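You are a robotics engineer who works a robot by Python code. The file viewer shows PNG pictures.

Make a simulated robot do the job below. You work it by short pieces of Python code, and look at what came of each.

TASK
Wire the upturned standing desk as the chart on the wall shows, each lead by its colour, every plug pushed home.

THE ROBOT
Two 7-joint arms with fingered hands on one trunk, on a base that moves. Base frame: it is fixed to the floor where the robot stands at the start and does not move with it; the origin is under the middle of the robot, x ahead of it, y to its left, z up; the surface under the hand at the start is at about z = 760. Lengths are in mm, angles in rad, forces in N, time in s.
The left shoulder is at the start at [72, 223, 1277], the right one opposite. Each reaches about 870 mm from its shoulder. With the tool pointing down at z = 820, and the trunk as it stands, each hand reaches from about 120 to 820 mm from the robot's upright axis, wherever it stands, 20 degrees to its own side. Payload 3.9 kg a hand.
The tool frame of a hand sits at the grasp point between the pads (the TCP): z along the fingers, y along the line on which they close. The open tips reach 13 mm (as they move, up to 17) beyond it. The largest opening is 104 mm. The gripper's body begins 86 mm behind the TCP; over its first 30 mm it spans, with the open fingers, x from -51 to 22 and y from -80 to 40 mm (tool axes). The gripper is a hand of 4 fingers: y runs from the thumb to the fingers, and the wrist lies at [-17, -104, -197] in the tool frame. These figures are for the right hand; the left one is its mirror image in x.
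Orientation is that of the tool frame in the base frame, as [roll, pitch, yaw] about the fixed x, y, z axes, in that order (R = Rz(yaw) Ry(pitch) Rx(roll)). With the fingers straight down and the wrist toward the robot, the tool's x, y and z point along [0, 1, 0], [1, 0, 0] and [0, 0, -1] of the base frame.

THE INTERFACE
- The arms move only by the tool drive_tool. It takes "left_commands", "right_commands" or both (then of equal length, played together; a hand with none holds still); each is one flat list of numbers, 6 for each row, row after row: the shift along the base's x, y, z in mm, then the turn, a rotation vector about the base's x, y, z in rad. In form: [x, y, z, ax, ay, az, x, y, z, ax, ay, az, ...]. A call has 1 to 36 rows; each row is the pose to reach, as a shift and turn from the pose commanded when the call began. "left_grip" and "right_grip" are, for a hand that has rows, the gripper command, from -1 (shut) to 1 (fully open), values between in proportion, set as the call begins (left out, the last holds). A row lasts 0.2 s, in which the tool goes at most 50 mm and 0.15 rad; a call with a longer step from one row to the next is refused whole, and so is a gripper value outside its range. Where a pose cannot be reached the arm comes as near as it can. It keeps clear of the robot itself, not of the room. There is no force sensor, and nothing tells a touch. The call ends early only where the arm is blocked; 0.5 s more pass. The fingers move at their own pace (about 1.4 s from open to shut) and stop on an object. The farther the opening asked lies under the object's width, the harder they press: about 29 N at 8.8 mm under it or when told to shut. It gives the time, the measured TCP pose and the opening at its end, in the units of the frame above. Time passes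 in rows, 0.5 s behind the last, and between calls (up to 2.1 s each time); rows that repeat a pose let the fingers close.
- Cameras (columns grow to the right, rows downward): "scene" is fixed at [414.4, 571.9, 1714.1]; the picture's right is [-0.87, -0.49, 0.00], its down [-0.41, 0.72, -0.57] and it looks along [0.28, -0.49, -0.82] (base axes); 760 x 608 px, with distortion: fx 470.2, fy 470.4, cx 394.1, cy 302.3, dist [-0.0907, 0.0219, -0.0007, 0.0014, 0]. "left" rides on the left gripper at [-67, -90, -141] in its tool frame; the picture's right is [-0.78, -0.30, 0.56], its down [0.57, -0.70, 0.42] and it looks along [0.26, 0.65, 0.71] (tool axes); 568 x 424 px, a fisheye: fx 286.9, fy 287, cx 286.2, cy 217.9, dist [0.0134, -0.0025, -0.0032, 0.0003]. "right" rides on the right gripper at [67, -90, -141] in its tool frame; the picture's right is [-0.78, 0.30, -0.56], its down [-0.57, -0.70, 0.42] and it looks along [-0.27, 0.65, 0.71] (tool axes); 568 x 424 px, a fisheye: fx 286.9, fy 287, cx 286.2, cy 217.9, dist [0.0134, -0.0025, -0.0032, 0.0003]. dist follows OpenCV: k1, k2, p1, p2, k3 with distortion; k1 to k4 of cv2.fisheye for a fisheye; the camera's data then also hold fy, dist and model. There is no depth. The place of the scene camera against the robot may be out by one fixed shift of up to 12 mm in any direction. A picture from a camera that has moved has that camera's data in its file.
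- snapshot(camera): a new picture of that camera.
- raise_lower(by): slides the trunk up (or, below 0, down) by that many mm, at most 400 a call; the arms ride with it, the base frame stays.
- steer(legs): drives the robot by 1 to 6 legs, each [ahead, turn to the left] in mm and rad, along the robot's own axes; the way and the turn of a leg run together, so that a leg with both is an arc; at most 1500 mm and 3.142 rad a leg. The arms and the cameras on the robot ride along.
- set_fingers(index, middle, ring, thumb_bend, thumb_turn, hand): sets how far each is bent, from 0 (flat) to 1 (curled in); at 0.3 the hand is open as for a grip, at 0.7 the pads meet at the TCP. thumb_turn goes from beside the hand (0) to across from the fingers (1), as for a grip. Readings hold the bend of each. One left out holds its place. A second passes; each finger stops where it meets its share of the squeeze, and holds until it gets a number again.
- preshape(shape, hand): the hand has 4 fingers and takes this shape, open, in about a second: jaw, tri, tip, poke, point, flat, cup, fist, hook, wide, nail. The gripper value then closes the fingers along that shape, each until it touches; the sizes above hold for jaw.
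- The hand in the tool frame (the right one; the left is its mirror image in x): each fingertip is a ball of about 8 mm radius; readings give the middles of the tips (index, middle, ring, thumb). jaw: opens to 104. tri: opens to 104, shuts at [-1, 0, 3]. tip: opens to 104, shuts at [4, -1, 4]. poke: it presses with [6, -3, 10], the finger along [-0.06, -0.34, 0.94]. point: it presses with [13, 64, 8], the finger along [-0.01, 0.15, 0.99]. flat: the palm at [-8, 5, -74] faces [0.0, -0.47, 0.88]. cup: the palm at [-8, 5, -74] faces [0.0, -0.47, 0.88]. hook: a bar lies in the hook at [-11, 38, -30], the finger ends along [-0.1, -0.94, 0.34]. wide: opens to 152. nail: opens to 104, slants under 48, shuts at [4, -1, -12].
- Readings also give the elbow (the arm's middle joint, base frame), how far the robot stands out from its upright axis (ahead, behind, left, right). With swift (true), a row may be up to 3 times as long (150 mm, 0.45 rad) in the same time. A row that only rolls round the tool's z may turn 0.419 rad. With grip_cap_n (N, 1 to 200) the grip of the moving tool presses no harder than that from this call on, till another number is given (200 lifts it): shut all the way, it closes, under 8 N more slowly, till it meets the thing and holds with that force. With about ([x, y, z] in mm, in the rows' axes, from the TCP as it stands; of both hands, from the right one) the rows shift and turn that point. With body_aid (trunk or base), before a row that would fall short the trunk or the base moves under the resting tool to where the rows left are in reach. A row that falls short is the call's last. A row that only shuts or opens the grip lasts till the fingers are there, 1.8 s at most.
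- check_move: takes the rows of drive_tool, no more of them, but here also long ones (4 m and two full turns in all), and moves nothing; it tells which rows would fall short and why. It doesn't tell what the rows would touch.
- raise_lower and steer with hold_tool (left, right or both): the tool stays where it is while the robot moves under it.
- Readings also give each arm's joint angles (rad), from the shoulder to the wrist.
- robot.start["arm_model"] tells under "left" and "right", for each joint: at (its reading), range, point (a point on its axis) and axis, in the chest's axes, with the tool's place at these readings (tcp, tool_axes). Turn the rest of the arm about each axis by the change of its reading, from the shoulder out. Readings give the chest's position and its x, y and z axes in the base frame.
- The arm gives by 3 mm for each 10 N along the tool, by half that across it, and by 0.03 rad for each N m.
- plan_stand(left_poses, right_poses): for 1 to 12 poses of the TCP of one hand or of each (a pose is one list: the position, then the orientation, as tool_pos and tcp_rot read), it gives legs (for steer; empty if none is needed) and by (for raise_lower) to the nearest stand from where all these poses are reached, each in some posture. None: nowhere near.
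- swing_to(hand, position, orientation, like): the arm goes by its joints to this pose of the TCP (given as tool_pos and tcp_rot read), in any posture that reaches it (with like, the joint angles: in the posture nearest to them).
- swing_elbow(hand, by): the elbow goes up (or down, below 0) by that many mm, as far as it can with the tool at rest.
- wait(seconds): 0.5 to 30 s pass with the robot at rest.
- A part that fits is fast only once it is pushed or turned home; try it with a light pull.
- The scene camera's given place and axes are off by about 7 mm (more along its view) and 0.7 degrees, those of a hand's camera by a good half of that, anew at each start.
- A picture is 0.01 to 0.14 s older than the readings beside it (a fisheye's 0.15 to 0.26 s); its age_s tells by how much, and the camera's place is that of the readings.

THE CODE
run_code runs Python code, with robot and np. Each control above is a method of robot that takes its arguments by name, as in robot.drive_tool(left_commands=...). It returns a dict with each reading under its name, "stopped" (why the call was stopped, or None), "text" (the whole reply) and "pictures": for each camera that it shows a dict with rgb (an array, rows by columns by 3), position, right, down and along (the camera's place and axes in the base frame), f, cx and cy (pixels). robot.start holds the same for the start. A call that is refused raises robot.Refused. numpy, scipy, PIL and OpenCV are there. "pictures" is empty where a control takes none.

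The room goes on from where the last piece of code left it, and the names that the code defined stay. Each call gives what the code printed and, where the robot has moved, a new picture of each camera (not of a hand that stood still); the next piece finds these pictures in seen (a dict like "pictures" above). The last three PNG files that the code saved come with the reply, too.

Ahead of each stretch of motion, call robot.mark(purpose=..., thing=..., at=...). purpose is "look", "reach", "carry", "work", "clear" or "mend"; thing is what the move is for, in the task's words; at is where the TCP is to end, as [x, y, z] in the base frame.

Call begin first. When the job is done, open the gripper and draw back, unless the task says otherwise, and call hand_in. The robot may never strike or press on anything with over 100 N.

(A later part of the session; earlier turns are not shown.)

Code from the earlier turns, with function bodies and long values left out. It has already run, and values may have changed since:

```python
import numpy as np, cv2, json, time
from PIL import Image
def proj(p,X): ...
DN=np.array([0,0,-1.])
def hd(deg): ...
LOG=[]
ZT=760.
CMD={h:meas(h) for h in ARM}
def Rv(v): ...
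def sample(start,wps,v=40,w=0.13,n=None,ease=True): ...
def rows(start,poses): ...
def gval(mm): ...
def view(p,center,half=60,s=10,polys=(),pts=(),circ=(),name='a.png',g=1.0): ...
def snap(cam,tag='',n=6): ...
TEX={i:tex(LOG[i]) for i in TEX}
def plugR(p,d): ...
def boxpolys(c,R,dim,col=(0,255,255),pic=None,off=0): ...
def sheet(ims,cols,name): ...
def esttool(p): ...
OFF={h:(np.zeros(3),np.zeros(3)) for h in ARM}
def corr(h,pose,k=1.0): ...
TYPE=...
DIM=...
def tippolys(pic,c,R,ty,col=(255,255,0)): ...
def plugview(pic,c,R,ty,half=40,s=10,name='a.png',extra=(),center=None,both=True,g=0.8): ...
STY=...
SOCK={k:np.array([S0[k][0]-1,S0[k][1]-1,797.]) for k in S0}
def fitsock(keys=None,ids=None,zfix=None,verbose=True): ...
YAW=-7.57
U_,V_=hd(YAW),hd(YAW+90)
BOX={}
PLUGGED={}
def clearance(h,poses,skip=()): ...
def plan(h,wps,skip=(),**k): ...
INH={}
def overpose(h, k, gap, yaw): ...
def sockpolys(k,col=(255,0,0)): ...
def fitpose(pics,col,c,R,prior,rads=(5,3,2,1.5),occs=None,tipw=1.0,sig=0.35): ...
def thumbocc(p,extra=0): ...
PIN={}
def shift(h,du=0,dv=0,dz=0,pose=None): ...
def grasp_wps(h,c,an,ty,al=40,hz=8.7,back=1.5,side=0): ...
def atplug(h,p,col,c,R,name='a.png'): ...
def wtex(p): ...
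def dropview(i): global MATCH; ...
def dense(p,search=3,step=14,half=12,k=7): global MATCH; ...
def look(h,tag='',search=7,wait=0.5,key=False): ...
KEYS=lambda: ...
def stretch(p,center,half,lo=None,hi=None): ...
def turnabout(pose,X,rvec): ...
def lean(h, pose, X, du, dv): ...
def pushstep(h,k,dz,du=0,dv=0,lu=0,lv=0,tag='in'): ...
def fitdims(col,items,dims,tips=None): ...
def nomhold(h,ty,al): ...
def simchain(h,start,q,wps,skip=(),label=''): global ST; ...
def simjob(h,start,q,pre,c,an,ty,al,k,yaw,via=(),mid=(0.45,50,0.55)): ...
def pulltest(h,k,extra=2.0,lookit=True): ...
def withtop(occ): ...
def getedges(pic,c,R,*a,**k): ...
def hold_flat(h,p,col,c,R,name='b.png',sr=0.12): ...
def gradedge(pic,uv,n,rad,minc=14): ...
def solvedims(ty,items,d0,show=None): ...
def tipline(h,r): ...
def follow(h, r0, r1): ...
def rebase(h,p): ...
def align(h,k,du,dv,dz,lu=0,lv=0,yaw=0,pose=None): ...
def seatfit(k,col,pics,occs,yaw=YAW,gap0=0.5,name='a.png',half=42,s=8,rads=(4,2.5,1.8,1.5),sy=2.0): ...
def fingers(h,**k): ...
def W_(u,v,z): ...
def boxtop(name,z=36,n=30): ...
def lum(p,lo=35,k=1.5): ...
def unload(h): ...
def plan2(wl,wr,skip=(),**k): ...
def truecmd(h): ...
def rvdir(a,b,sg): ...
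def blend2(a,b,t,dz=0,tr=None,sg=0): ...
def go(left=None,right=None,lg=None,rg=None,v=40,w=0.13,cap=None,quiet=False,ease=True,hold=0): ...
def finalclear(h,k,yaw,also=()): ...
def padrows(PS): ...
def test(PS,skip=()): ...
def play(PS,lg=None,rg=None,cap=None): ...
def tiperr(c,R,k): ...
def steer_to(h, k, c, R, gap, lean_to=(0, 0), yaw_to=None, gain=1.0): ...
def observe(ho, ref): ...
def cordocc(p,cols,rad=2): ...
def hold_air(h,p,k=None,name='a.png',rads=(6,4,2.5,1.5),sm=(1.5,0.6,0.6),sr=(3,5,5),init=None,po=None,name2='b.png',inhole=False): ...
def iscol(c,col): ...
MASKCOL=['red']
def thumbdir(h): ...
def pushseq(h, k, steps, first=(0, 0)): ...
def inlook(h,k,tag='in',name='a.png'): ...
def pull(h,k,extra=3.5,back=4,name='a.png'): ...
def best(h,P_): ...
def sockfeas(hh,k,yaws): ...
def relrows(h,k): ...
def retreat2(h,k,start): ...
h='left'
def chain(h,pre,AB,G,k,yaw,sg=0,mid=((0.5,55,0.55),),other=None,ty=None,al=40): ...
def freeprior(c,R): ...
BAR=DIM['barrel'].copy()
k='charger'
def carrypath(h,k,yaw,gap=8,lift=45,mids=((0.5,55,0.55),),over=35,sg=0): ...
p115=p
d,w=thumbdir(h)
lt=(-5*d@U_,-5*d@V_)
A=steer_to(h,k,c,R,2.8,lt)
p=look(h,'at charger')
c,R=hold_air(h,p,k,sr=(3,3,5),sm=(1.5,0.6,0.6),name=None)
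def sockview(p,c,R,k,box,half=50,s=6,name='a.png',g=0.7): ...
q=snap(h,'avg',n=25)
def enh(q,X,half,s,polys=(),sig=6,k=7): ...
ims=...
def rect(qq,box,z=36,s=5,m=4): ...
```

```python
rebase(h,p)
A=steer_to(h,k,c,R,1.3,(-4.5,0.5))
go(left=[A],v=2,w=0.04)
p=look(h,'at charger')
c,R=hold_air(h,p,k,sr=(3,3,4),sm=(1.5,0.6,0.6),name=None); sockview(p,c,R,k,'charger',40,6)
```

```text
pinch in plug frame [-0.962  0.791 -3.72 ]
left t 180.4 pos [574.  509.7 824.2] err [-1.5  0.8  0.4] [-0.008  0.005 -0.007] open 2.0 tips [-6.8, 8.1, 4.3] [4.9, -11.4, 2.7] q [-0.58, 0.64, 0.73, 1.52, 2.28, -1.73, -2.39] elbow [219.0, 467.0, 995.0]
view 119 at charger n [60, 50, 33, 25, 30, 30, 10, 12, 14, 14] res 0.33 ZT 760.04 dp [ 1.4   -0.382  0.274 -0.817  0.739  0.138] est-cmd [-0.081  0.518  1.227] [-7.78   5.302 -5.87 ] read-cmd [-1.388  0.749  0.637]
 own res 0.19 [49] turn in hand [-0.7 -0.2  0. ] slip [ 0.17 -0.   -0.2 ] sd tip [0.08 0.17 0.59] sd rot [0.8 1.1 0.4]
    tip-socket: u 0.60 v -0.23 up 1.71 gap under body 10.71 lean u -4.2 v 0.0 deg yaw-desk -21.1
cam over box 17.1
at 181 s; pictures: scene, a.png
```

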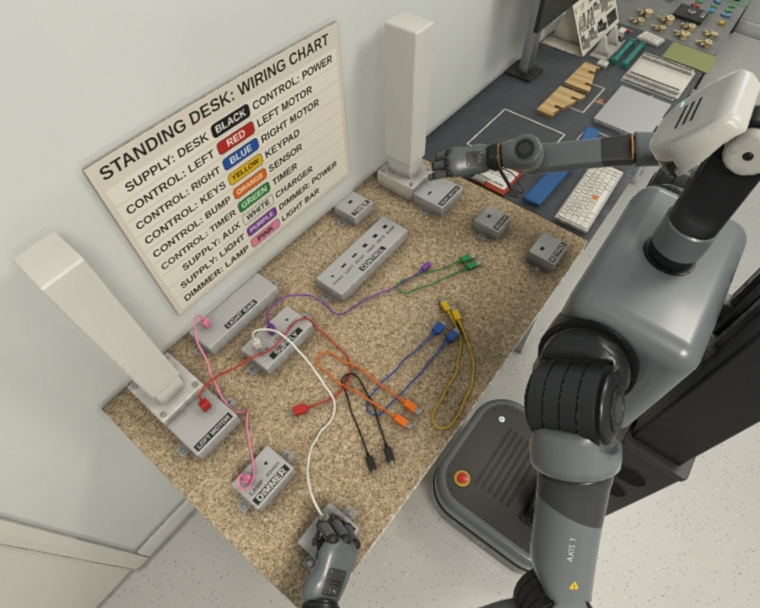

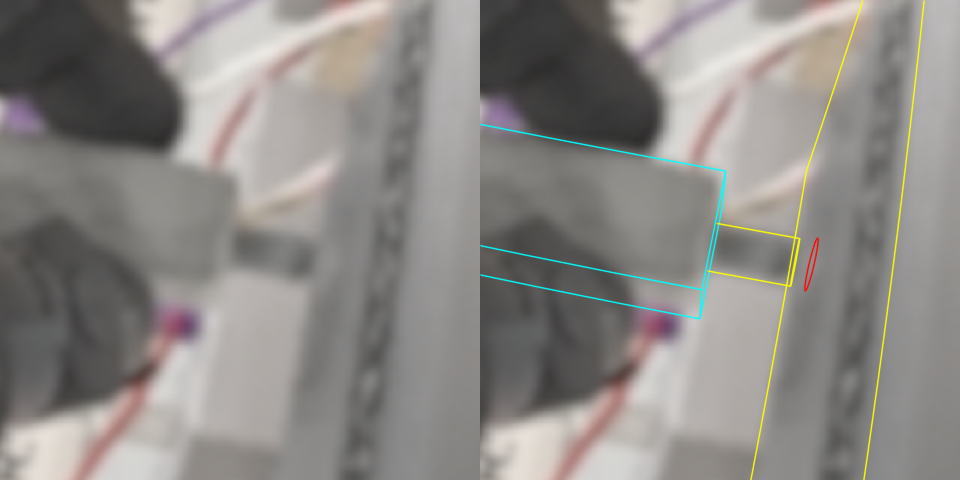

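```python
rebase(h,p)
W=pushseq(h,k,[(3,0),(4,2.5,0.3)],first=(-0.4,0.15))
robot.mark(purpose='work',thing='push white plug into CHARGER',at=W[-1][0].tolist())
go(left=W,v=2.0,w=0.035,ease=False)
p,c,R=inlook(h,k,name=None); sockview(p,c,R,k,'charger',50,5)
```

```text
pinch in plug frame [-0.794  0.79  -3.916]
left t 182.2 pos [575.3 510.1 819.6] err [-0.5 -0.2  2.9] [-0.004 -0.001  0.002] open 2.2 tips [-6.8, 8.1, 4.3] [6.5, -8.7, 2.2] q [-0.56, 0.64, 0.72, 1.47, 2.28, -1.74, -2.38] elbow [226.0, 467.0, 992.0]
view 120 in charger n [55, 45, 31, 22, 25, 25, 5, 8, 9, 10] res 0.37 ZT 760.05 dp [ 0.638 -0.247 -0.628  0.724  0.588 -0.162] est-cmd [-0.576 -0.859  2.629] [-2.365  1.12   1.838] read-cmd [-0.788 -0.61   2.8  ]
 own res 0.34 [43] turn in hand [ 2.9  2.6 -0.3] slip [-0.02 -1.22  0.28] sd tip [0.19 0.14 0.4 ] sd rot [0.8 1.9 0.7]
    tip-socket: u -0.55 v -0.46 up -2.66 gap under body 6.34 lean u -7.4 v -1.3 deg yaw-desk -23.9
    tips in plug frame [[0.2, -11.1, -3.1], [-1.8, 10.3, -4.1]]
pinch in plug frame [-0.814 -0.433 -3.636]
cam over box 9.7
at 183 s; pictures: scene, left, a.png
```

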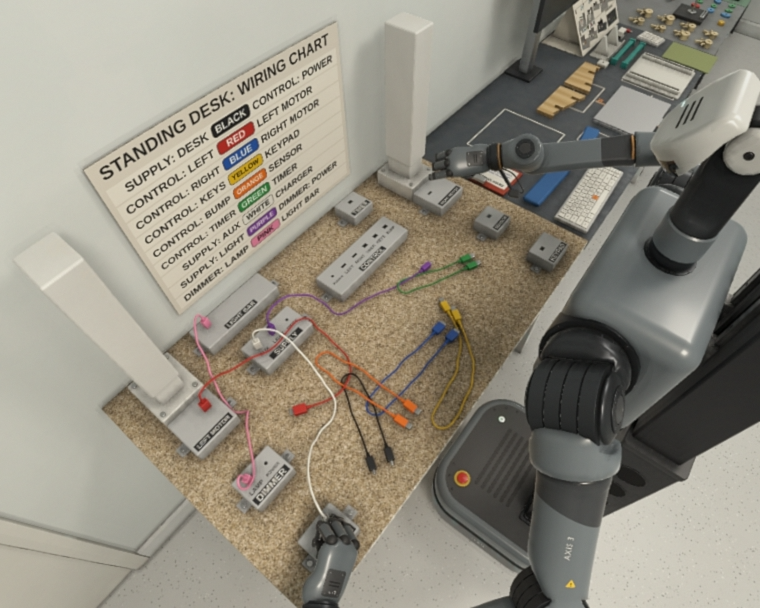

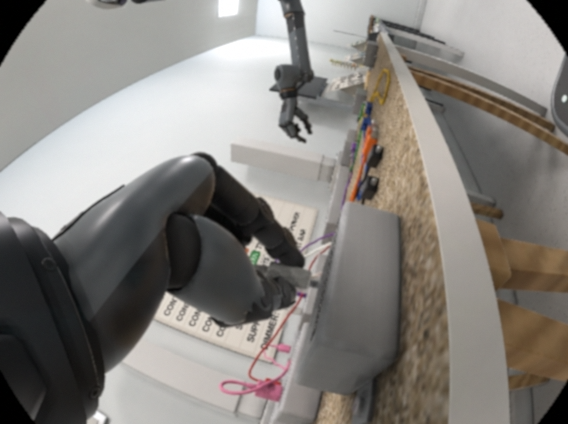

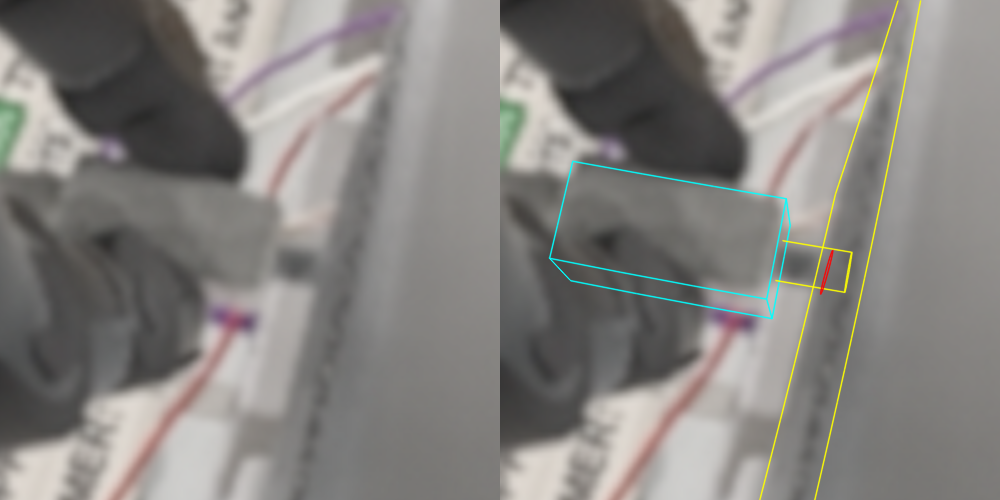

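```python
d,w=thumbdir(h)
W=pushseq(h,k,[(6,1.5,0.2),(6.5,1.5,0.2)],first=(-1.0*d@U_,-1.0*d@V_)); clearance(h,[shift(h,-1,0,7,W[-1])])
go(left=W,v=2.2,w=0.035,ease=False)
p,c,R=inlook(h,k,name=None); sockview(p,c,R,k,'charger',50,5)
```

```text
clear: [('thumbIP', (-3.4, 'charger', 0)), ('thumbbase', (9.7, 'charger', 0)), ('idxDIP', (23.3, 'charger', 0)), ('palm', (33.3, 'charger', 0)), ('idxPIP', (40.8, 'charger', 0))]
 ik: maxerr 0.0 0.000 minmargin 0.21 qend [-0.513  0.62   0.733  1.41   2.259 -1.794 -2.344] elbow [237. 462. 983.]
left t 184.1 pos [573.1 510.1 809.8] err [-2.6 -2.   5.7] [-0.007 -0.005 -0.006] open 1.0 tips [-7.8, 8.7, 4.9] [7.6, -6.2, 0.8] q [-0.52, 0.65, 0.7, 1.39, 2.29, -1.78, -2.37] elbow [238.0, 470.0, 987.0]
view 121 in charger n [43, 33, 17, 18, 11, 15, 5, 8, 10, 10] res 0.44 ZT 760.05 dp [ 1.027  0.351  0.292  0.413  1.528 -0.368] est-cmd [-2.017 -1.209  5.549] [-5.568 -3.775 -6.33 ] read-cmd [-2.501 -1.675  5.769]
 own res 0.30 [22] turn in hand [ 0.3 -8.4  6.2] slip [ 2.75 -0.16  0.81] sd tip [0.27 0.26 0.49] sd rot [1.1 2.3 0.9]
    tip-socket: u 0.37 v -0.38 up -7.80 gap under body 1.20 lean u 1.8 v -1.9 deg yaw-desk -24.5
    tips in plug frame [[3.8, -11.1, -2.4], [0.1, 10.0, -3.3]]
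pinch in plug frame [ 1.938 -0.594 -2.822]
cam over box -2.8
at 185 s; pictures: scene, left, a.png
```

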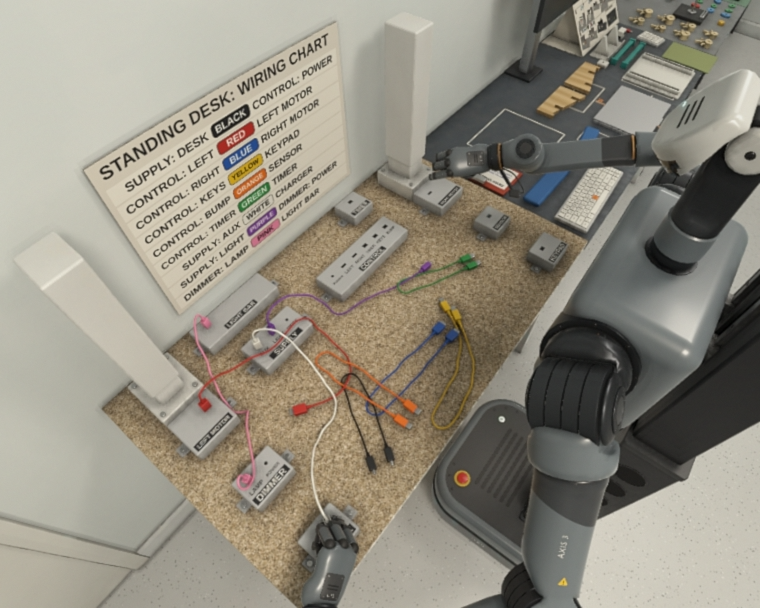

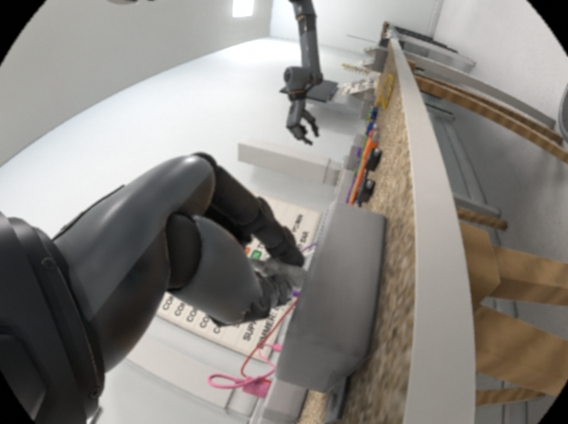

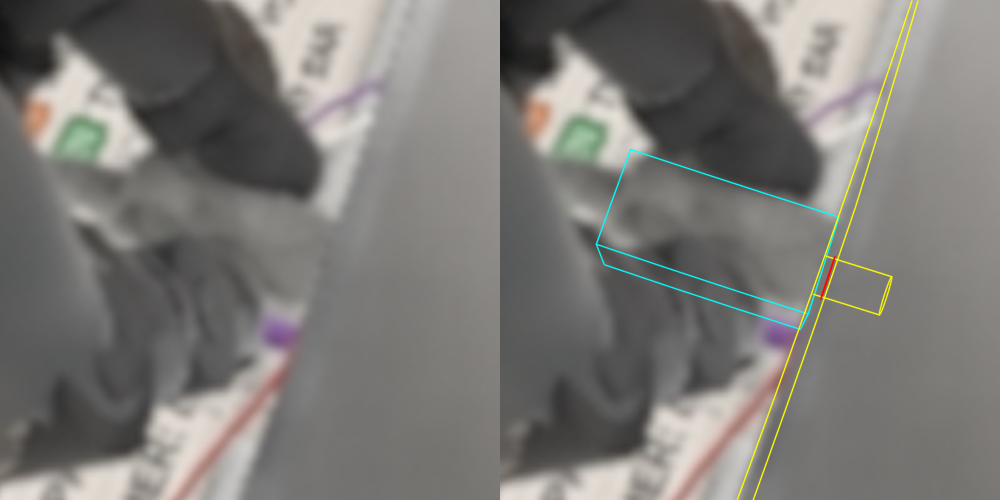

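```python
p0=p; cprev=c
B=(CMD[h][0]+d*0.8+[0,0,-2.6],CMD[h][1]); go(left=[B],v=2.0,ease=False)
p,c,R=inlook(h,k,name=None)
X=SOCK[k]+[0,0,14]
sheet([view(q,X,40,7,polys=boxpolys(SOCK[k]+[0,0,13.8],plugR(DN,hd(YAW-24)),DIM['barrel'],pic=q),name=None,g=0.9)[0] for q in (p0,p)],2,'a.png')
```

```text
left t 185.1 pos [573.3 510.4 809.5] err [-3.1 -1.3  8. ] [-0.005 -0.008 -0.009] open 1.6 tips [-8.2, 9.3, 4.0] [7.6, -5.6, 0.6] q [-0.52, 0.65, 0.7, 1.38, 2.29, -1.79, -2.38] elbow [236.0, 469.0, 988.0]
view 122 in charger n [45, 31, 19, 17, 12, 18, 5, 7, 10, 10] res 0.40 ZT 760.06 dp [ 0.493  0.683 -0.274  0.389  0.975 -0.733] est-cmd [-2.44  -0.551  7.757] [-5.634 -7.114 -6.666] read-cmd [-3.082 -1.156  7.969]
 own res 0.45 [25] turn in hand [ 0.8  0.9 -4.4] slip [-1.15 -0.78 -0.23] sd tip [0.28 0.26 0.82] sd rot [1.  4.  1.1]
    tip-socket: u -0.26 v -1.13 up -9.10 gap under body -0.10 lean u -0.7 v -5.5 deg yaw-desk -25.3
    tips in plug frame [[3.2, -12.1, -2.8], [-1.6, 9.3, -3.3]]
pinch in plug frame [ 0.791 -1.374 -3.053]
at 186 s; pictures: scene, a.png
```

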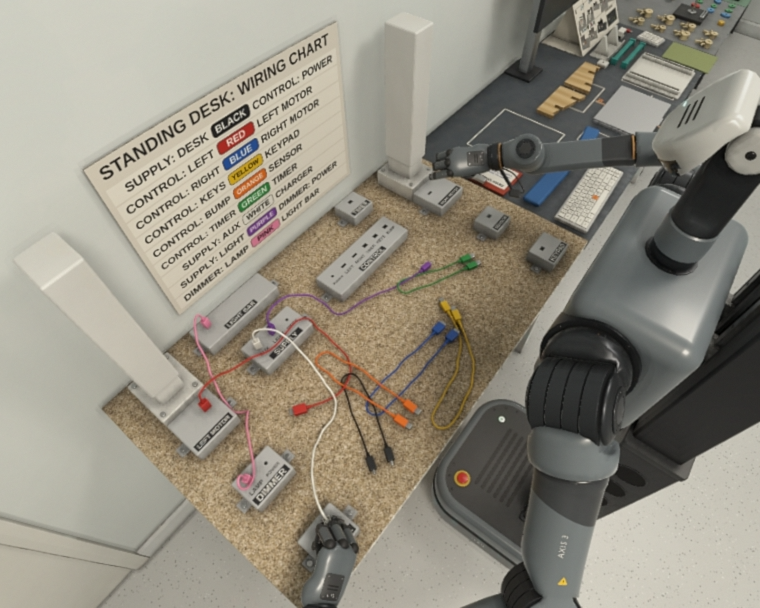

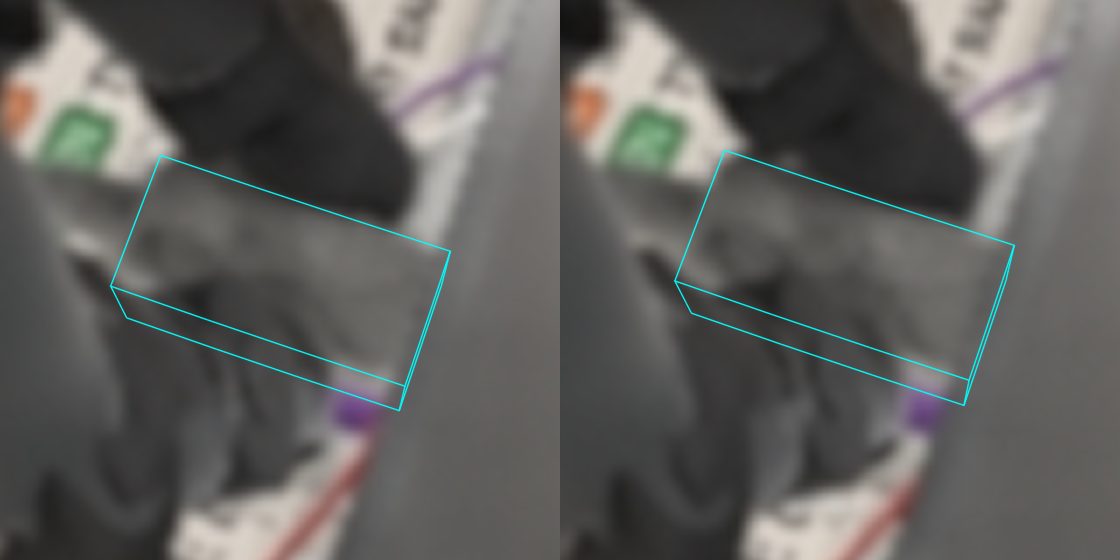

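```python
def pull(h,k,extra=3.5,back=4,name='a.png',sy=10):
    o=OFF[h][0]; A=pushseq(h,k,[(0,-back)])[0]; tgt=(A[0]+[o[0]*0.7,o[1]*0.7,o[2]+extra],A[1]); col=PIN[h]['col']
    R=CMD[h][1]@INH[h][1]; yw=np.degrees(np.arctan2(R[1,2],R[0,2])) if STY[k]=='barrel' else YAW
    robot.mark(purpose='work',thing='light pull on %s plug'%col,at=tgt[0].tolist())
    go(**{h:[tgt]},v=4.5,w=0.04,ease=False); p=look(h,'pull '+k); oc=cordocc(p,[x for x in MASKCOL if x!=col],1); ot=thumbocc(p)
    c,R=seatfit(k,col,[p],[lambda X:ot(X) or oc(X)],yaw=yw,sy=sy if STY[k]=='barrel' else 2,name=None)
    t,Rt=esttool(p); INH[h]=(Rt.T@(c-t),Rt.T@R)
    if name: plugview(p,c,R,STY[k],40,6,name=name,extra=sockpolys(k),g=0.7)
    PLUGGED[k]=col; return p,c,R
p,c,R=pull(h,k)
DIM['barrel']=BAR.copy(); TEX.pop(115,None); LOG[115]['key']=False
for i in range(115,len(LOG)):
    try: dropview(i)
    except Exception as e: pass
sc=snap('scene','x')
def findfree(col,pics,c0,an,rolls=(0,90,-30,30),pitch=0,occs=None,name='b.png',hf=24):
    ty=TYPE[col]; res=[]
    pr=lambda c,R: np.array([(c[2]-c0[2])/4,(R[2,0]-np.sin(np.radians(pitch)))/0.2])
    for ro in rolls:
        try: (c1,R1),inf=fitpose(pics,col,np.array(c0,float),plugR(hd(an)*np.cos(np.radians(pitch))+[0,0,np.sin(np.radians(pitch))],DN)@Rv([np.radians(ro),0,0]),pr,rads=(4,3,2.5,2,1.5),tipw=0.4,occs=occs)
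        except Exception as e: print(ro,'fail'); continue
        res.append((inf['res']/np.sqrt(sum(inf['n'])),c1,R1)); print(col,ro,c1.round(1),'h %.1f'%(c1[2]-ZT),'yaw %.1f pitch %.1f roll %.1f'%(np.degrees(np.arctan2(R1[1,0],R1[0,0])),np.degrees(np.arcsin(R1[2,0])),np.degrees(np.arctan2(-R1[2,1],-R1[2,2]))),'res %.2f'%inf['res'],inf['n'])
    _,c,R=min(res,key=lambda t:t[0])
    if name:
        ims=[]
        for q in pics:
            f_=int(np.clip(hf*260/np.linalg.norm(c-q['position'])*q['f']/287,12,45)); ims.append(cv2.resize(np.vstack(np.hsplit(plugview(q,c,R,ty,f_,12,name=None,g=0.8),2)),(320,640),interpolation=cv2.INTER_AREA))
        sheet(ims,len(ims),name)
    return c,R
cP,RP=findfree('purple',[LOG[112],LOG[113],LOG[114],sc],(712,-130,ZT+9),-95,pitch=8)
```

```text
left t 186.8 pos [574.1 510.  813.9] err [-0.1 -0.5  1.1] [-0.     0.002 -0.005] open 1.4 tips [-6.8, 7.8, 3.7] [4.9, -9.2, 2.1] q [-0.57, 0.64, 0.71, 1.47, 2.28, -1.74, -2.41] elbow [226.0, 468.0, 992.0]
view 123 pull charger n [51, 40, 22, 19, 16, 22, 6, 9, 10, 11] res 0.37 ZT 760.08 dp [ 0.406  0.633 -0.611  0.27   1.317  0.753] est-cmd [ 0.239 -0.098  0.455] [ 0.461  2.08  -3.587] read-cmd [-0.078 -0.392  1.054]
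charger gap under body 0.23 sd 0.21 lean u 1.5 v 1.4 res 0.25 [27]
purple 0 [ 711.5 -128.7  769.1] h 9.0 yaw -100.4 pitch -3.9 roll 6.4 res 0.52 [51, 63, 57, 13]
purple 90 [ 712.1 -128.4  768.4] h 8.3 yaw -103.7 pitch 0.4 roll 91.1 res 0.35 [65, 78, 72, 13]
purple -30 [ 711.5 -128.6  769.1] h 9.1 yaw -100.3 pitch -3.8 roll 6.7 res 0.51 [51, 64, 57, 13]
purple 30 [ 711.9 -128.3  768.8] h 8.7 yaw -100.7 pitch -2.1 roll 11.2 res 0.45 [50, 61, 58, 13]
at 187 s; pictures: scene, left, a.png, b.png
```

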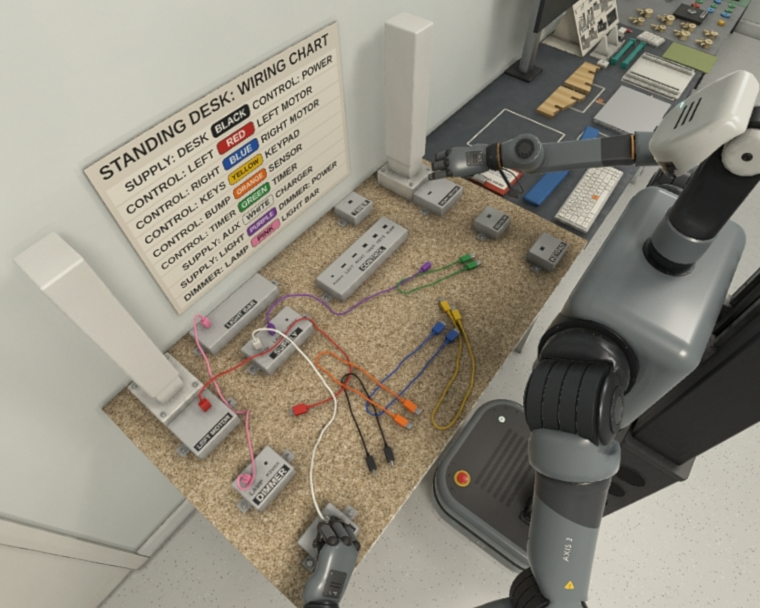

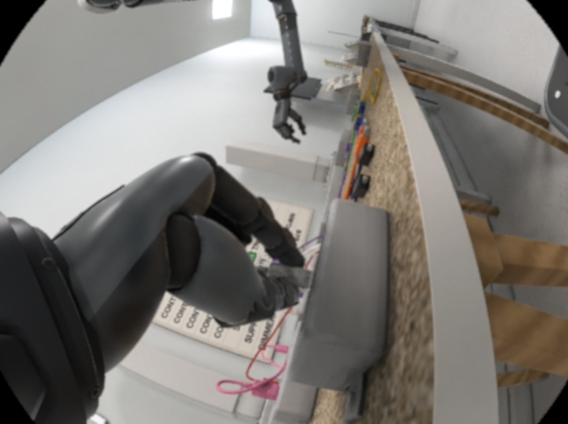

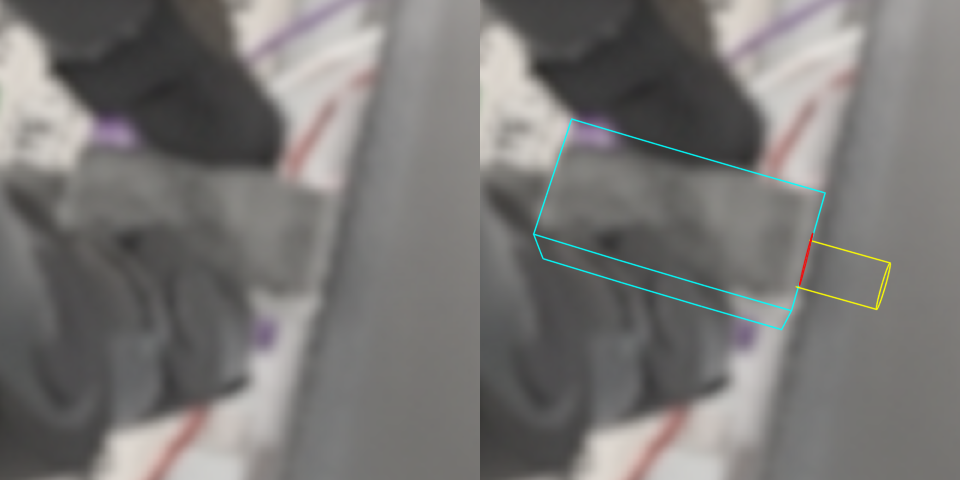

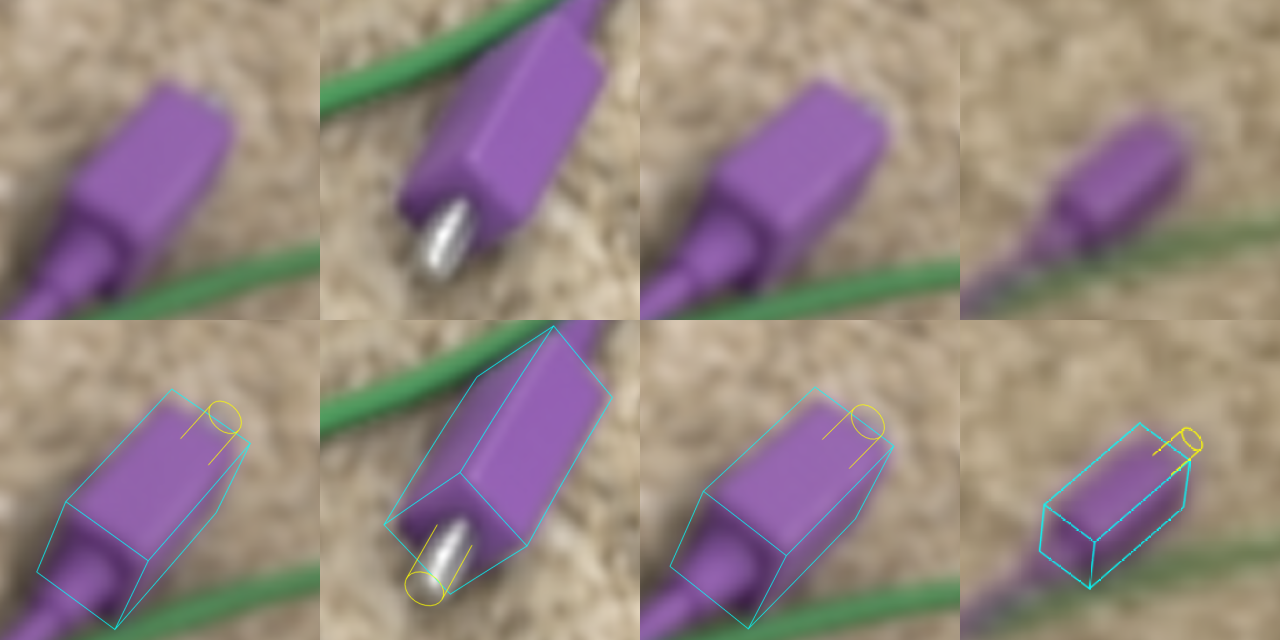

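```python
k0='charger'; h='left'
REL=relrows(h,k0); rt=retreat2(h,k0,REL[-1])
aP=-103; cP=np.array([712.1,-128.4,ZT+7.5]); DIM['barrel']=BAR[[0,2,1]]
sv=INH[h]; INH[h]=nomhold(h,'barrel',42)
for yaw in (-40,-25,-8,10,25,45): finalclear(h,'d_power',yaw)
INH[h]=sv
AB,G=grasp_wps(h,cP,aP,'barrel',al=42,hz=11); HV=(G[0]+[0,0,22],G[1]); top=(G[0]+[0,0,75],G[1])
print('turn in reach',np.degrees(rvdir(rt[-1],top,0)@rt[-1][1]).round())
wl=rt+[blend2(rt[-1],top,0.25,90,0.2),blend2(rt[-1],top,0.65,70,0.7),top]
for yaw in (-25,15): chain(h,wl,HV,G,'d_power',yaw,al=42,mid=((0.5,80,0.55),))
```

```text
left d_power -40 [('thumbIP|d_lamp', -12.0), ('thumbIP|cord d_lamp', -8.5), ('thumb|d_lamp', 14.6), ('thumbIP|dimmer', 16.9)] cam [571. 721.] 45 | ik [(0.52, [0.57, 1.48, -1.61, 1.04, 0.19, 1.49, -0.2])]
left d_power -25 [('thumbIP|d_lamp', -1.7), ('thumbIP|cord d_lamp', 2.7), ('thumb|d_lamp', 14.4), ('thumbIP|dimmer', 16.9)] cam [536. 689.] 45 | ik [(0.8, [0.51, 1.64, -1.61, 1.36, 0.42, 1.21, -0.26])]
left d_power -8 [('thumbIP|d_lamp', 9.9), ('thumbIP|cord d_lamp', 14.9), ('thumb|d_lamp', 15.4), ('thumbIP|dimmer', 16.9)] cam [508. 643.] 45 | ik [(0.8, [0.47, 1.77, -1.6, 1.69, 0.76, 0.93, -0.44])]
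left d_power 10 [('cam|cord charger', 7.3), ('thumbIP|dimmer', 16.9), ('thumb|d_lamp', 17.7), ('idxDIP|dimmer', 21.6)] cam [494. 588.] 45 | ik [(0.78, [-0.36, 0.38, 0.57, 1.57, -1.45, 1.06, 0.85])]
left d_power 25 [('flange|cord charger', 12.9), ('thumbIP|dimmer', 16.9), ('thumb|d_lamp', 20.7), ('idxDIP|dimmer', 21.6)] cam [496. 540.] 45 | ik [(0.68, [-0.43, 0.28, 0.54, 1.73, -1.6, 0.78, 1.04])]
left d_power 45 [('thumbIP|dimmer', 16.9), ('idxDIP|dimmer', 21.5), ('thumb|d_lamp', 25.4), ('thumb|cord d_lamp', 29.8)] cam [518. 480.] 45 | ik [(0.59, [-0.48, 0.19, 0.49, 1.9, -2.08, 0.49, 1.57])]
turn in reach [  37.  -51. -107.]
d_power -25 al 42  turn in carry [-24.  53. 113.]
 clear: [('thumbIP', (-1.7, 'plug d_lamp', 33)), ('ringPIP', (2.4, 'desk', 14)), ('idxDIP', (11.0, 'desk', 14)), ('midPIP', (12.8, 'desk', 14)), ('idxPIP', (23.4, 'desk', 14))]
 ik: maxerr 242.7 0.361 minmargin 0.03 qend [-1.122  2.298 -0.256  1.576  1.083  1.179 -0.669] elbow [ 461.  503. 1293.]
   left hand would fall short: row 6, 7, 8, 9, 10, 11, 12, 13, 14, 15, 16, 17, 18, 19, 20, 21, 22, 23 (row 6: joint 1, 4 at its end (1 is at the shoulder); short by 7.0 mm and 0.017 rad; another posture of the arm reaches the last pose; with body_aid the robot looks for a place from which the rows are in reach)
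left
d_power 15 al 42  turn in carry [-28.  72.  72.]
 clear: [('ringPIP', (2.4, 'desk', 14)), ('cam', (7.5, 'plug charger', 33)), ('idxDIP', (11.0, 'desk', 14)), ('midPIP', (12.8, 'desk', 14)), ('thumbIP', (16.9, 'dimmer', 33))]
 ik: maxerr 242.7 0.283 minmargin 0.03 qend [-0.335  1.825 -0.685  2.018  1.484  0.639 -0.934] elbow [ 376.  556. 1232.]
   left hand would fall short: row 6, 7, 8, 9, 10, 11, 12, 13, 14, 15, 16, 17, 18, 19, 20, 21, 22, 23, 24, 25, 26, 27, 28, 29 (row 6: joint 1, 4 at its end (1 is at the shoulder); short by 7.0 mm and 0.017 rad; another posture of the arm reaches the last pose; with body_aid the robot looks for a place from which the rows are in reach)
left
at 187 s; pictures: scene
```

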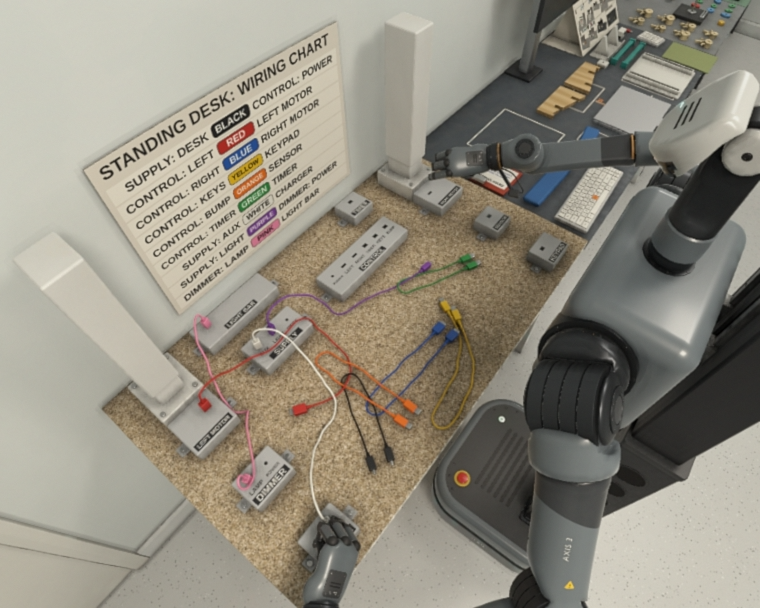

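```python
def okrows(h,ps,other=None):
    kw={h+'_commands':rows(CMD[h],ps)}
    if other is not None:
        o='left' if h=='right' else 'right'; x=sample(CMD[o],other,n=9); kw[o+'_commands']=rows(CMD[o],(x+[x[-1]]*36)[:len(ps)])
    t=robot.check_move(**kw)['text']; return ('every row is in reach' in t),t.split(' fingertips')[0][:260]
def bow(a,b,sg=0,bulge=(0,0,60),rs=(0.3,0.7),ts=(0.3,0.7)):
    out=[]
    for t,r_ in zip(ts,rs):
        P_=blend2(a,b,t,0,r_,sg); out.append((P_[0]+np.array(bulge)*(1-(2*t-1)**2)/0.84,P_[1]))
    return out
sv=INH[h]; INH[h]=nomhold(h,'barrel',42); Hn=overpose(h,'d_power',-9,45); INH[h]=sv
L=(G[0]+[0,0,45],G[1]); H1=(Hn[0]+[0,0,50],Hn[1]); print('carry turn',np.degrees(rvdir(L,H1,0)@L[1]).round())
for bx in (50,100):
  for rs in ((0.15,0.6),(0.3,0.7),(0.5,0.85)):
    wl=rt+bow(rt[-1],top,0,(bx,0,60),rs)+[top,HV,G]
    a=sample(CMD[h],wl,n=20); ok,t=okrows(h,a); print(bx,rs,ok,'' if ok else t)
    if ok:
        b_=sample(G,[L]+bow(L,H1,0,(20,0,60))+[H1,Hn],n=16); print('    carry',okrows(h,a+b_))
```

```text
carry turn [-29.  81.  39.]
50 (0.15, 0.6) False left hand would fall short: row 11, 12, 13, 14, 15, 16, 17, 18, 19, 20 (row 11: joint 4, 5 at its end (1 is at the shoulder); short by 33.0 mm and 0.122 rad; another posture of the arm reaches the last pose; with body_aid the robot looks for a place from which
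50 (0.3, 0.7) False left hand would fall short: row 13, 14, 15, 16, 17, 18, 19, 20 (row 13: joint 2, 5 at its end (1 is at the shoulder); short by 41.0 mm and 0.14 rad; another posture of the arm reaches the last pose; with body_aid the robot looks for a place from which the rows
50 (0.5, 0.85) False left hand would fall short: row 10, 11, 12, 13 (row 10: joint 1, 4 at its end (1 is at the shoulder); short by 39.0 mm and 0.105 rad; another posture of the arm reaches the last pose; with body_aid the robot looks for a place from which the rows are in reach)

100 (0.15, 0.6) True 
    carry (True, 'every row is in reach\nleft')
100 (0.3, 0.7) True 
    carry (True, 'every row is in reach\nleft')
100 (0.5, 0.85) True 
    carry (True, 'every row is in reach\nleft')
at 187 s; pictures: scene
```

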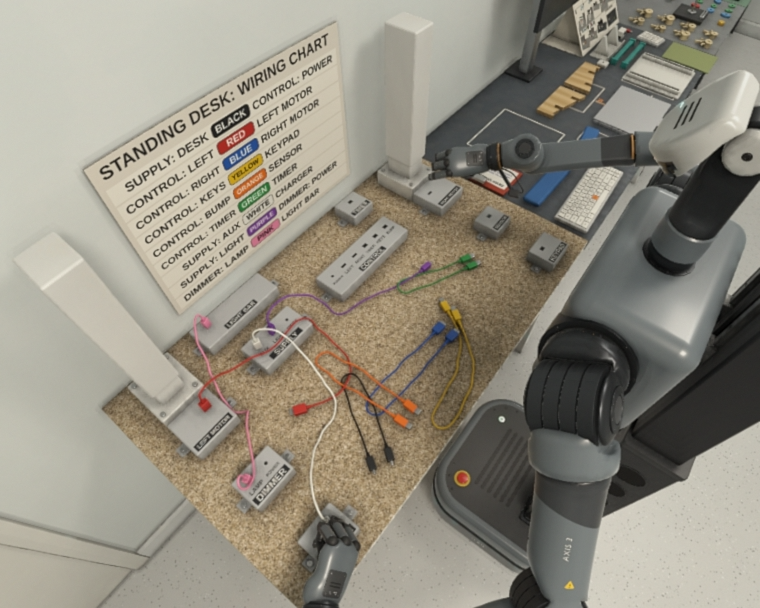

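```python
rt2=[rt[0],(rt[1][0]+[4,-2,35],rt[1][1])]
wl=rt2+bow(rt2[-1],top,0,(100,0,55),(0.3,0.7))+[top,HV]
sv=CMD[h]; CMD[h]=REL[-1]; ll=sample(CMD[h],wl,v=42,w=0.14); CMD[h]=sv
if test({'left':REL+ll+[G]},skip=[k0]):
    robot.mark(purpose='clear',thing='white plug in CHARGER',at=rt2[-1][0].tolist())
    play({'left':REL},lg=gval(24))
    robot.mark(purpose='reach',thing='second purple plug',at=HV[0].tolist())
    r=play({'left':ll})
    p=look('left','at purpleB',key=True)
    cP,RP=atplug(h,p,'purple',cP,plugR(hd(aP),DN),name='a.png')
```

```text
left
 clear: [('thumbIP', (0.2, 'charger', 0)), ('ringPIP', (2.4, 'desk', 24)), ('idxDIP', (11.0, 'desk', 24)), ('thumbbase', (12.6, 'charger', 0)), ('midPIP', (12.8, 'desk', 24))]
 ik: maxerr 0.0 0.000 minmargin 0.06 qend [ 0.102  0.059 -0.804  1.691 -0.057 -0.939  1.371] elbow [385. 261. 895.]
  25 rows; every row is in reach
left t 189.0 pos [573.4 510.1 818.8] err [-0.3  0.4  2.9] [-0.    -0.002 -0.004] open 25.9 tips [-8.2, 19.1, 3.9] [-1.2, -20.3, 2.7] q [-0.59, 0.63, 0.72, 1.51, 2.26, -1.72, -2.44] elbow [220.0, 465.0, 993.0]
left t 194.0 pos [ 713.8 -121.9  793.5] err [-0.  -0.3  0.6] [-0.004  0.     0.005] open 24.0 tips [-8.2, 19.1, 3.9] [-0.6, -20.9, 3.3] q [0.22, 0.2, -0.91, 1.77, -0.0, -0.98, 1.56] elbow [422.0, 293.0, 907.0]
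view 125 at purpleB n [98, 150, 82] res 0.17 ZT 760.08 dp [-0.419  0.668  0.503  0.644  1.275  1.316] est-cmd [-0.846  0.437  1.456] [-2.726  2.157  3.228] read-cmd [-0.036  0.031  0.967]
 plug [ 711.777 -129.22   767.475] yaw -104.3 res 0.32 [42] index (p,w,height) [ -5.4 -20.1  33.2] thumb [ 0.7 20.  36.1]
at 195 s; pictures: scene, left, a.png
```

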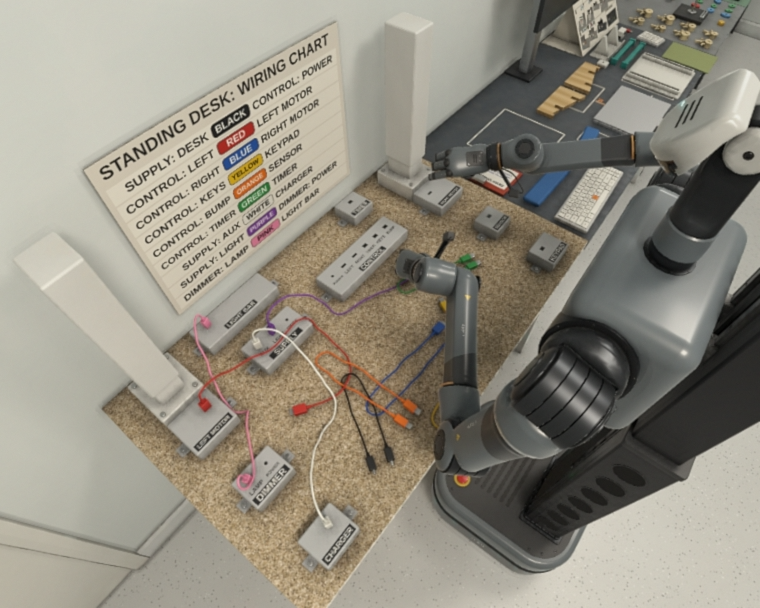

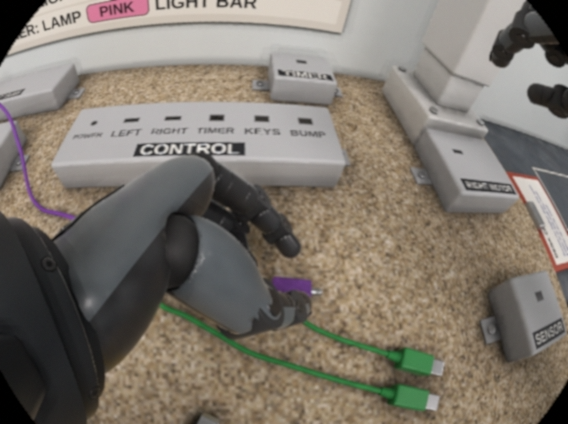

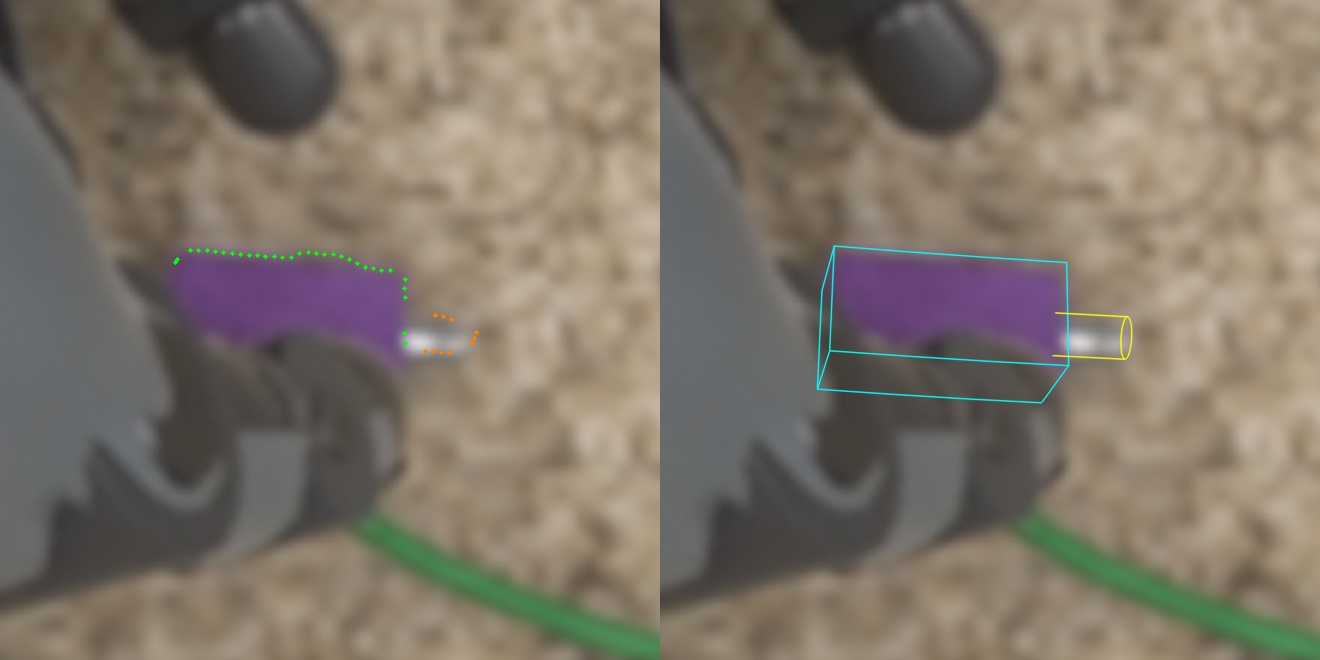

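```python
aP=-103.5
G=corr(h,grasp_wps(h,cP,aP,'barrel',al=42,hz=10.8,back=1.0)[1]); print(G[0]-CMD[h][0])
robot.mark(purpose='reach',thing='second purple plug',at=G[0].tolist())
r=go(left=[G],v=9)
if not r['bad']:
    go(left=[G],lg=-1.0,cap=25,hold=2)
    p=look(h,'closed purpleB')
    c,R=hold_flat(h,p,'purple',cP,plugR(hd(aP-8),DN),name='a.png',sr=0.06)
```

```text
[  0.466  -1.759 -23.659]
left t 195.5 pos [ 713.4 -123.1  770.3] err [-0.9  0.3  1. ] [ 0.004 -0.006  0.005] open 24.0 tips [-8.2, 19.1, 3.9] [-0.6, -20.9, 3.3] q [0.21, 0.19, -0.92, 1.7, -0.03, -0.92, 1.55] elbow [422.0, 293.0, 904.0]
left t 197.4 pos [ 713.  -124.6  771.6] err [-1.3 -1.2  2.3] [-0.005 -0.005  0.004] open 7.0 tips [-7.1, 8.5, 3.2] [1.7, -12.7, 2.7] q [0.21, 0.19, -0.92, 1.7, -0.02, -0.92, 1.55] elbow [420.0, 291.0, 902.0]
view 126 closed purpleB n [167, 97, 141, 82] res 0.14 ZT 760.09 dp [0.71  0.389 0.832 0.252 1.098 0.768] est-cmd [-1.77  -0.743  3.957] [-4.967 -3.371  4.85 ] read-cmd [-1.202 -1.11   2.327]
in hand [-0.941  0.52   7.648] tips in plug frame [-1.076 -9.772 -4.975] [-1.226 13.179 -5.571]
 flat fit [ 712.366 -129.882  768.077] yaw -105.0 tilt [ 0.146 -5.428] res 0.29 [57] sd rot [1.1 1.1 0.7]
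at 198 s; pictures: scene, left, a.png
```

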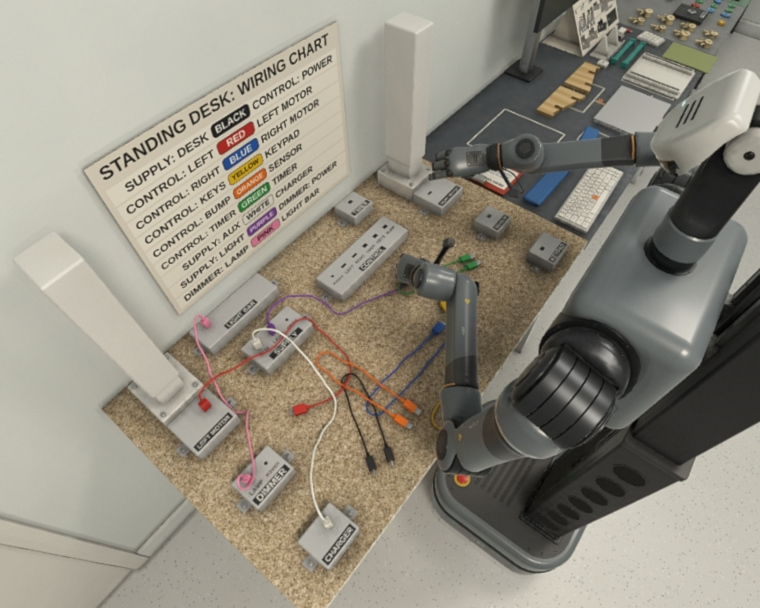

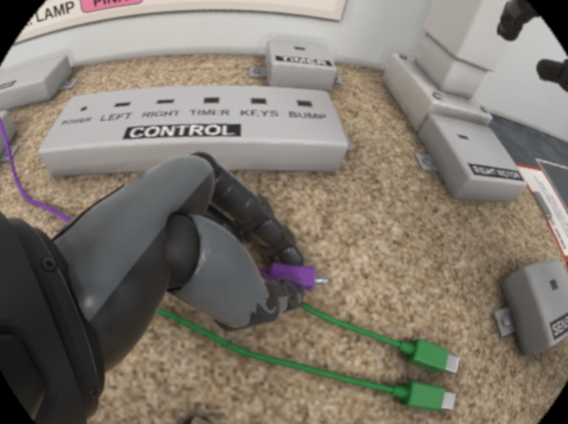

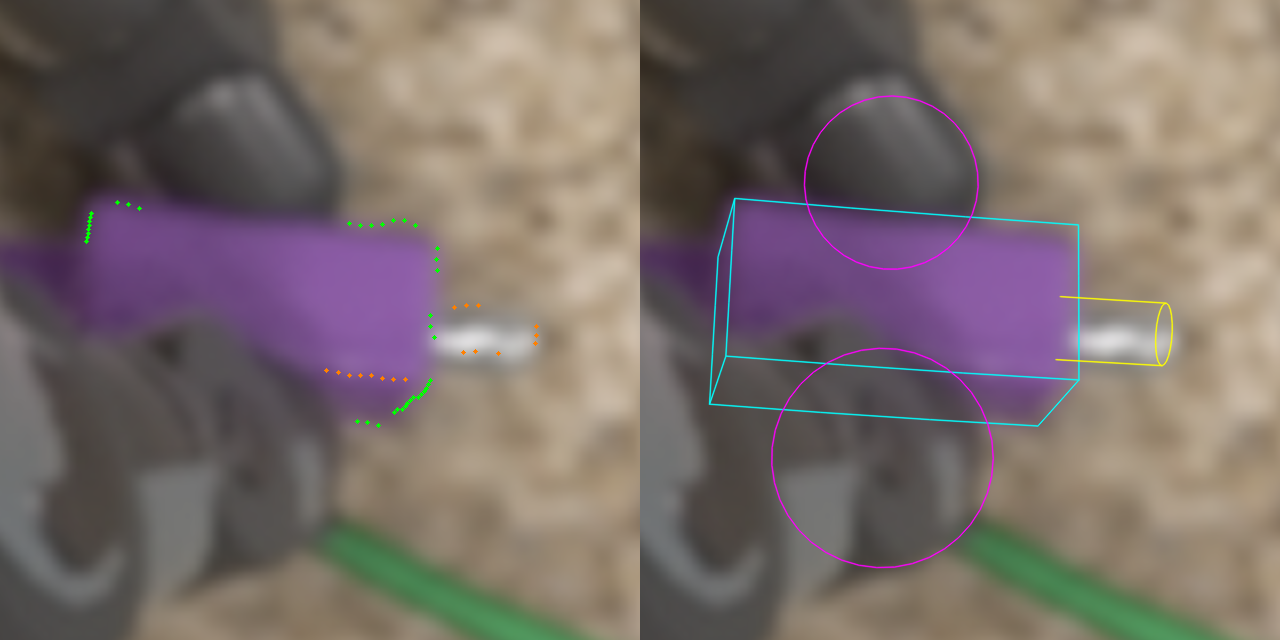

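```python
k='d_power'; fitsock([k],ids=KEYS(),zfix=36)
for yaw in (35,45,55): finalclear(h,k,yaw)
H=overpose(h,k,8,45); L=(CMD[h][0]+[0,0,50],CMD[h][1]); H1=(H[0]+[0,0,45],H[1])
W=[L]+bow(L,H1,0,(15,0,95))+[H1,H]; PS={h:sample(CMD[h],W,v=42,w=0.14)}
Hf=overpose(h,k,-9,45)
if test({h:PS[h]+[Hf,turnabout(Hf,SOCK[k],np.radians(-9)*hd(45))]}):
    robot.mark(purpose='carry',thing='purple plug to DIMMER: POWER',at=H[0].tolist())
    play(PS); MASKCOL=[]
    p=look(h,'over d_power',wait=0.8)
    c,R=hold_air(h,p,k,sr=(5,8,8),sm=(2,0.8,0.8))
```

```text
d_power [745.35  477.728 796.103] h 36.02 [(0, 0.06), (10, 0.08), (16, 0.14), (20, 0.19), (46, 0.32)] [5.5 5.5]
left d_power 35 [('thumbIP|dimmer', 13.8), ('flange|cord charger', 19.2), ('idxDIP|dimmer', 20.1), ('thumb|d_lamp', 24.2)] cam [508. 495.] 41 | ik [(0.65, [-0.5, 0.25, 0.45, 1.83, -1.81, 0.48, 1.35])]
left d_power 45 [('thumbIP|dimmer', 13.8), ('idxDIP|dimmer', 20.1), ('thumb|d_lamp', 26.9), ('thumb|cord d_lamp', 31.4)] cam [524. 467.] 41 | ik [(0.52, [-0.58, 0.49, 0.05, 2.0, -0.38, -0.33, 0.12])]
left d_power 55 [('thumbIP|dimmer', 13.8), ('idxDIP|dimmer', 20.1), ('thumb|d_lamp', 29.6), ('thumb|cord d_lamp', 34.1)] cam [545. 442.] 41 | ik [(0.5, [-0.5, 0.22, 0.08, 2.01, -0.48, -0.47, -0.01])]
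left
 clear: [('thumbIP', (8.3, 'dimmer', 20)), ('idxDIP', (20.1, 'dimmer', 19)), ('ringPIP', (25.8, 'desk', 0)), ('flange', (34.1, 'plug charger', 20)), ('thumbbase', (35.5, 'dimmer', 20))]
 ik: maxerr 0.0 0.000 minmargin 0.03 qend [-0.588  0.349  0.114  1.978 -0.266 -0.164  0.002] elbow [201. 382. 946.]
  21 rows; every row is in reach
left t 202.1 pos [740.5 475.  832.8] err [-0.5  0.4  0.3] [-0.005 -0.003 -0.001] open 6.2 tips [-7.7, 7.2, 4.0] [8.0, -8.9, 0.8] q [-0.63, 0.65, 0.03, 2.02, -0.51, -0.36, 0.39] elbow [213.0, 456.0, 986.0]
view 127 over d_power n [110, 121, 55, 57, 32, 90, 36, 28, 39, 11] res 0.21 ZT 760.12 dp [ 0.634 -0.317 -0.879  0.328  0.977 -1.721] est-cmd [-0.565 -0.757  0.808] [-4.936 -1.049 -2.517] read-cmd [-0.534  0.21   0.714]
 own res 0.73 [19] turn in hand [-13.4 -31.  -10.8] slip [-3.48 -0.63  0.1 ] sd tip [0.57 0.97 1.41] sd rot [2.6 2.  3.1]
    tip-socket: u 9.86 v 10.57 up 15.11 gap under body 24.11 lean u 23.8 v 19.8 deg yaw-desk 70.4
at 203 s; pictures: scene, left, a.png
```

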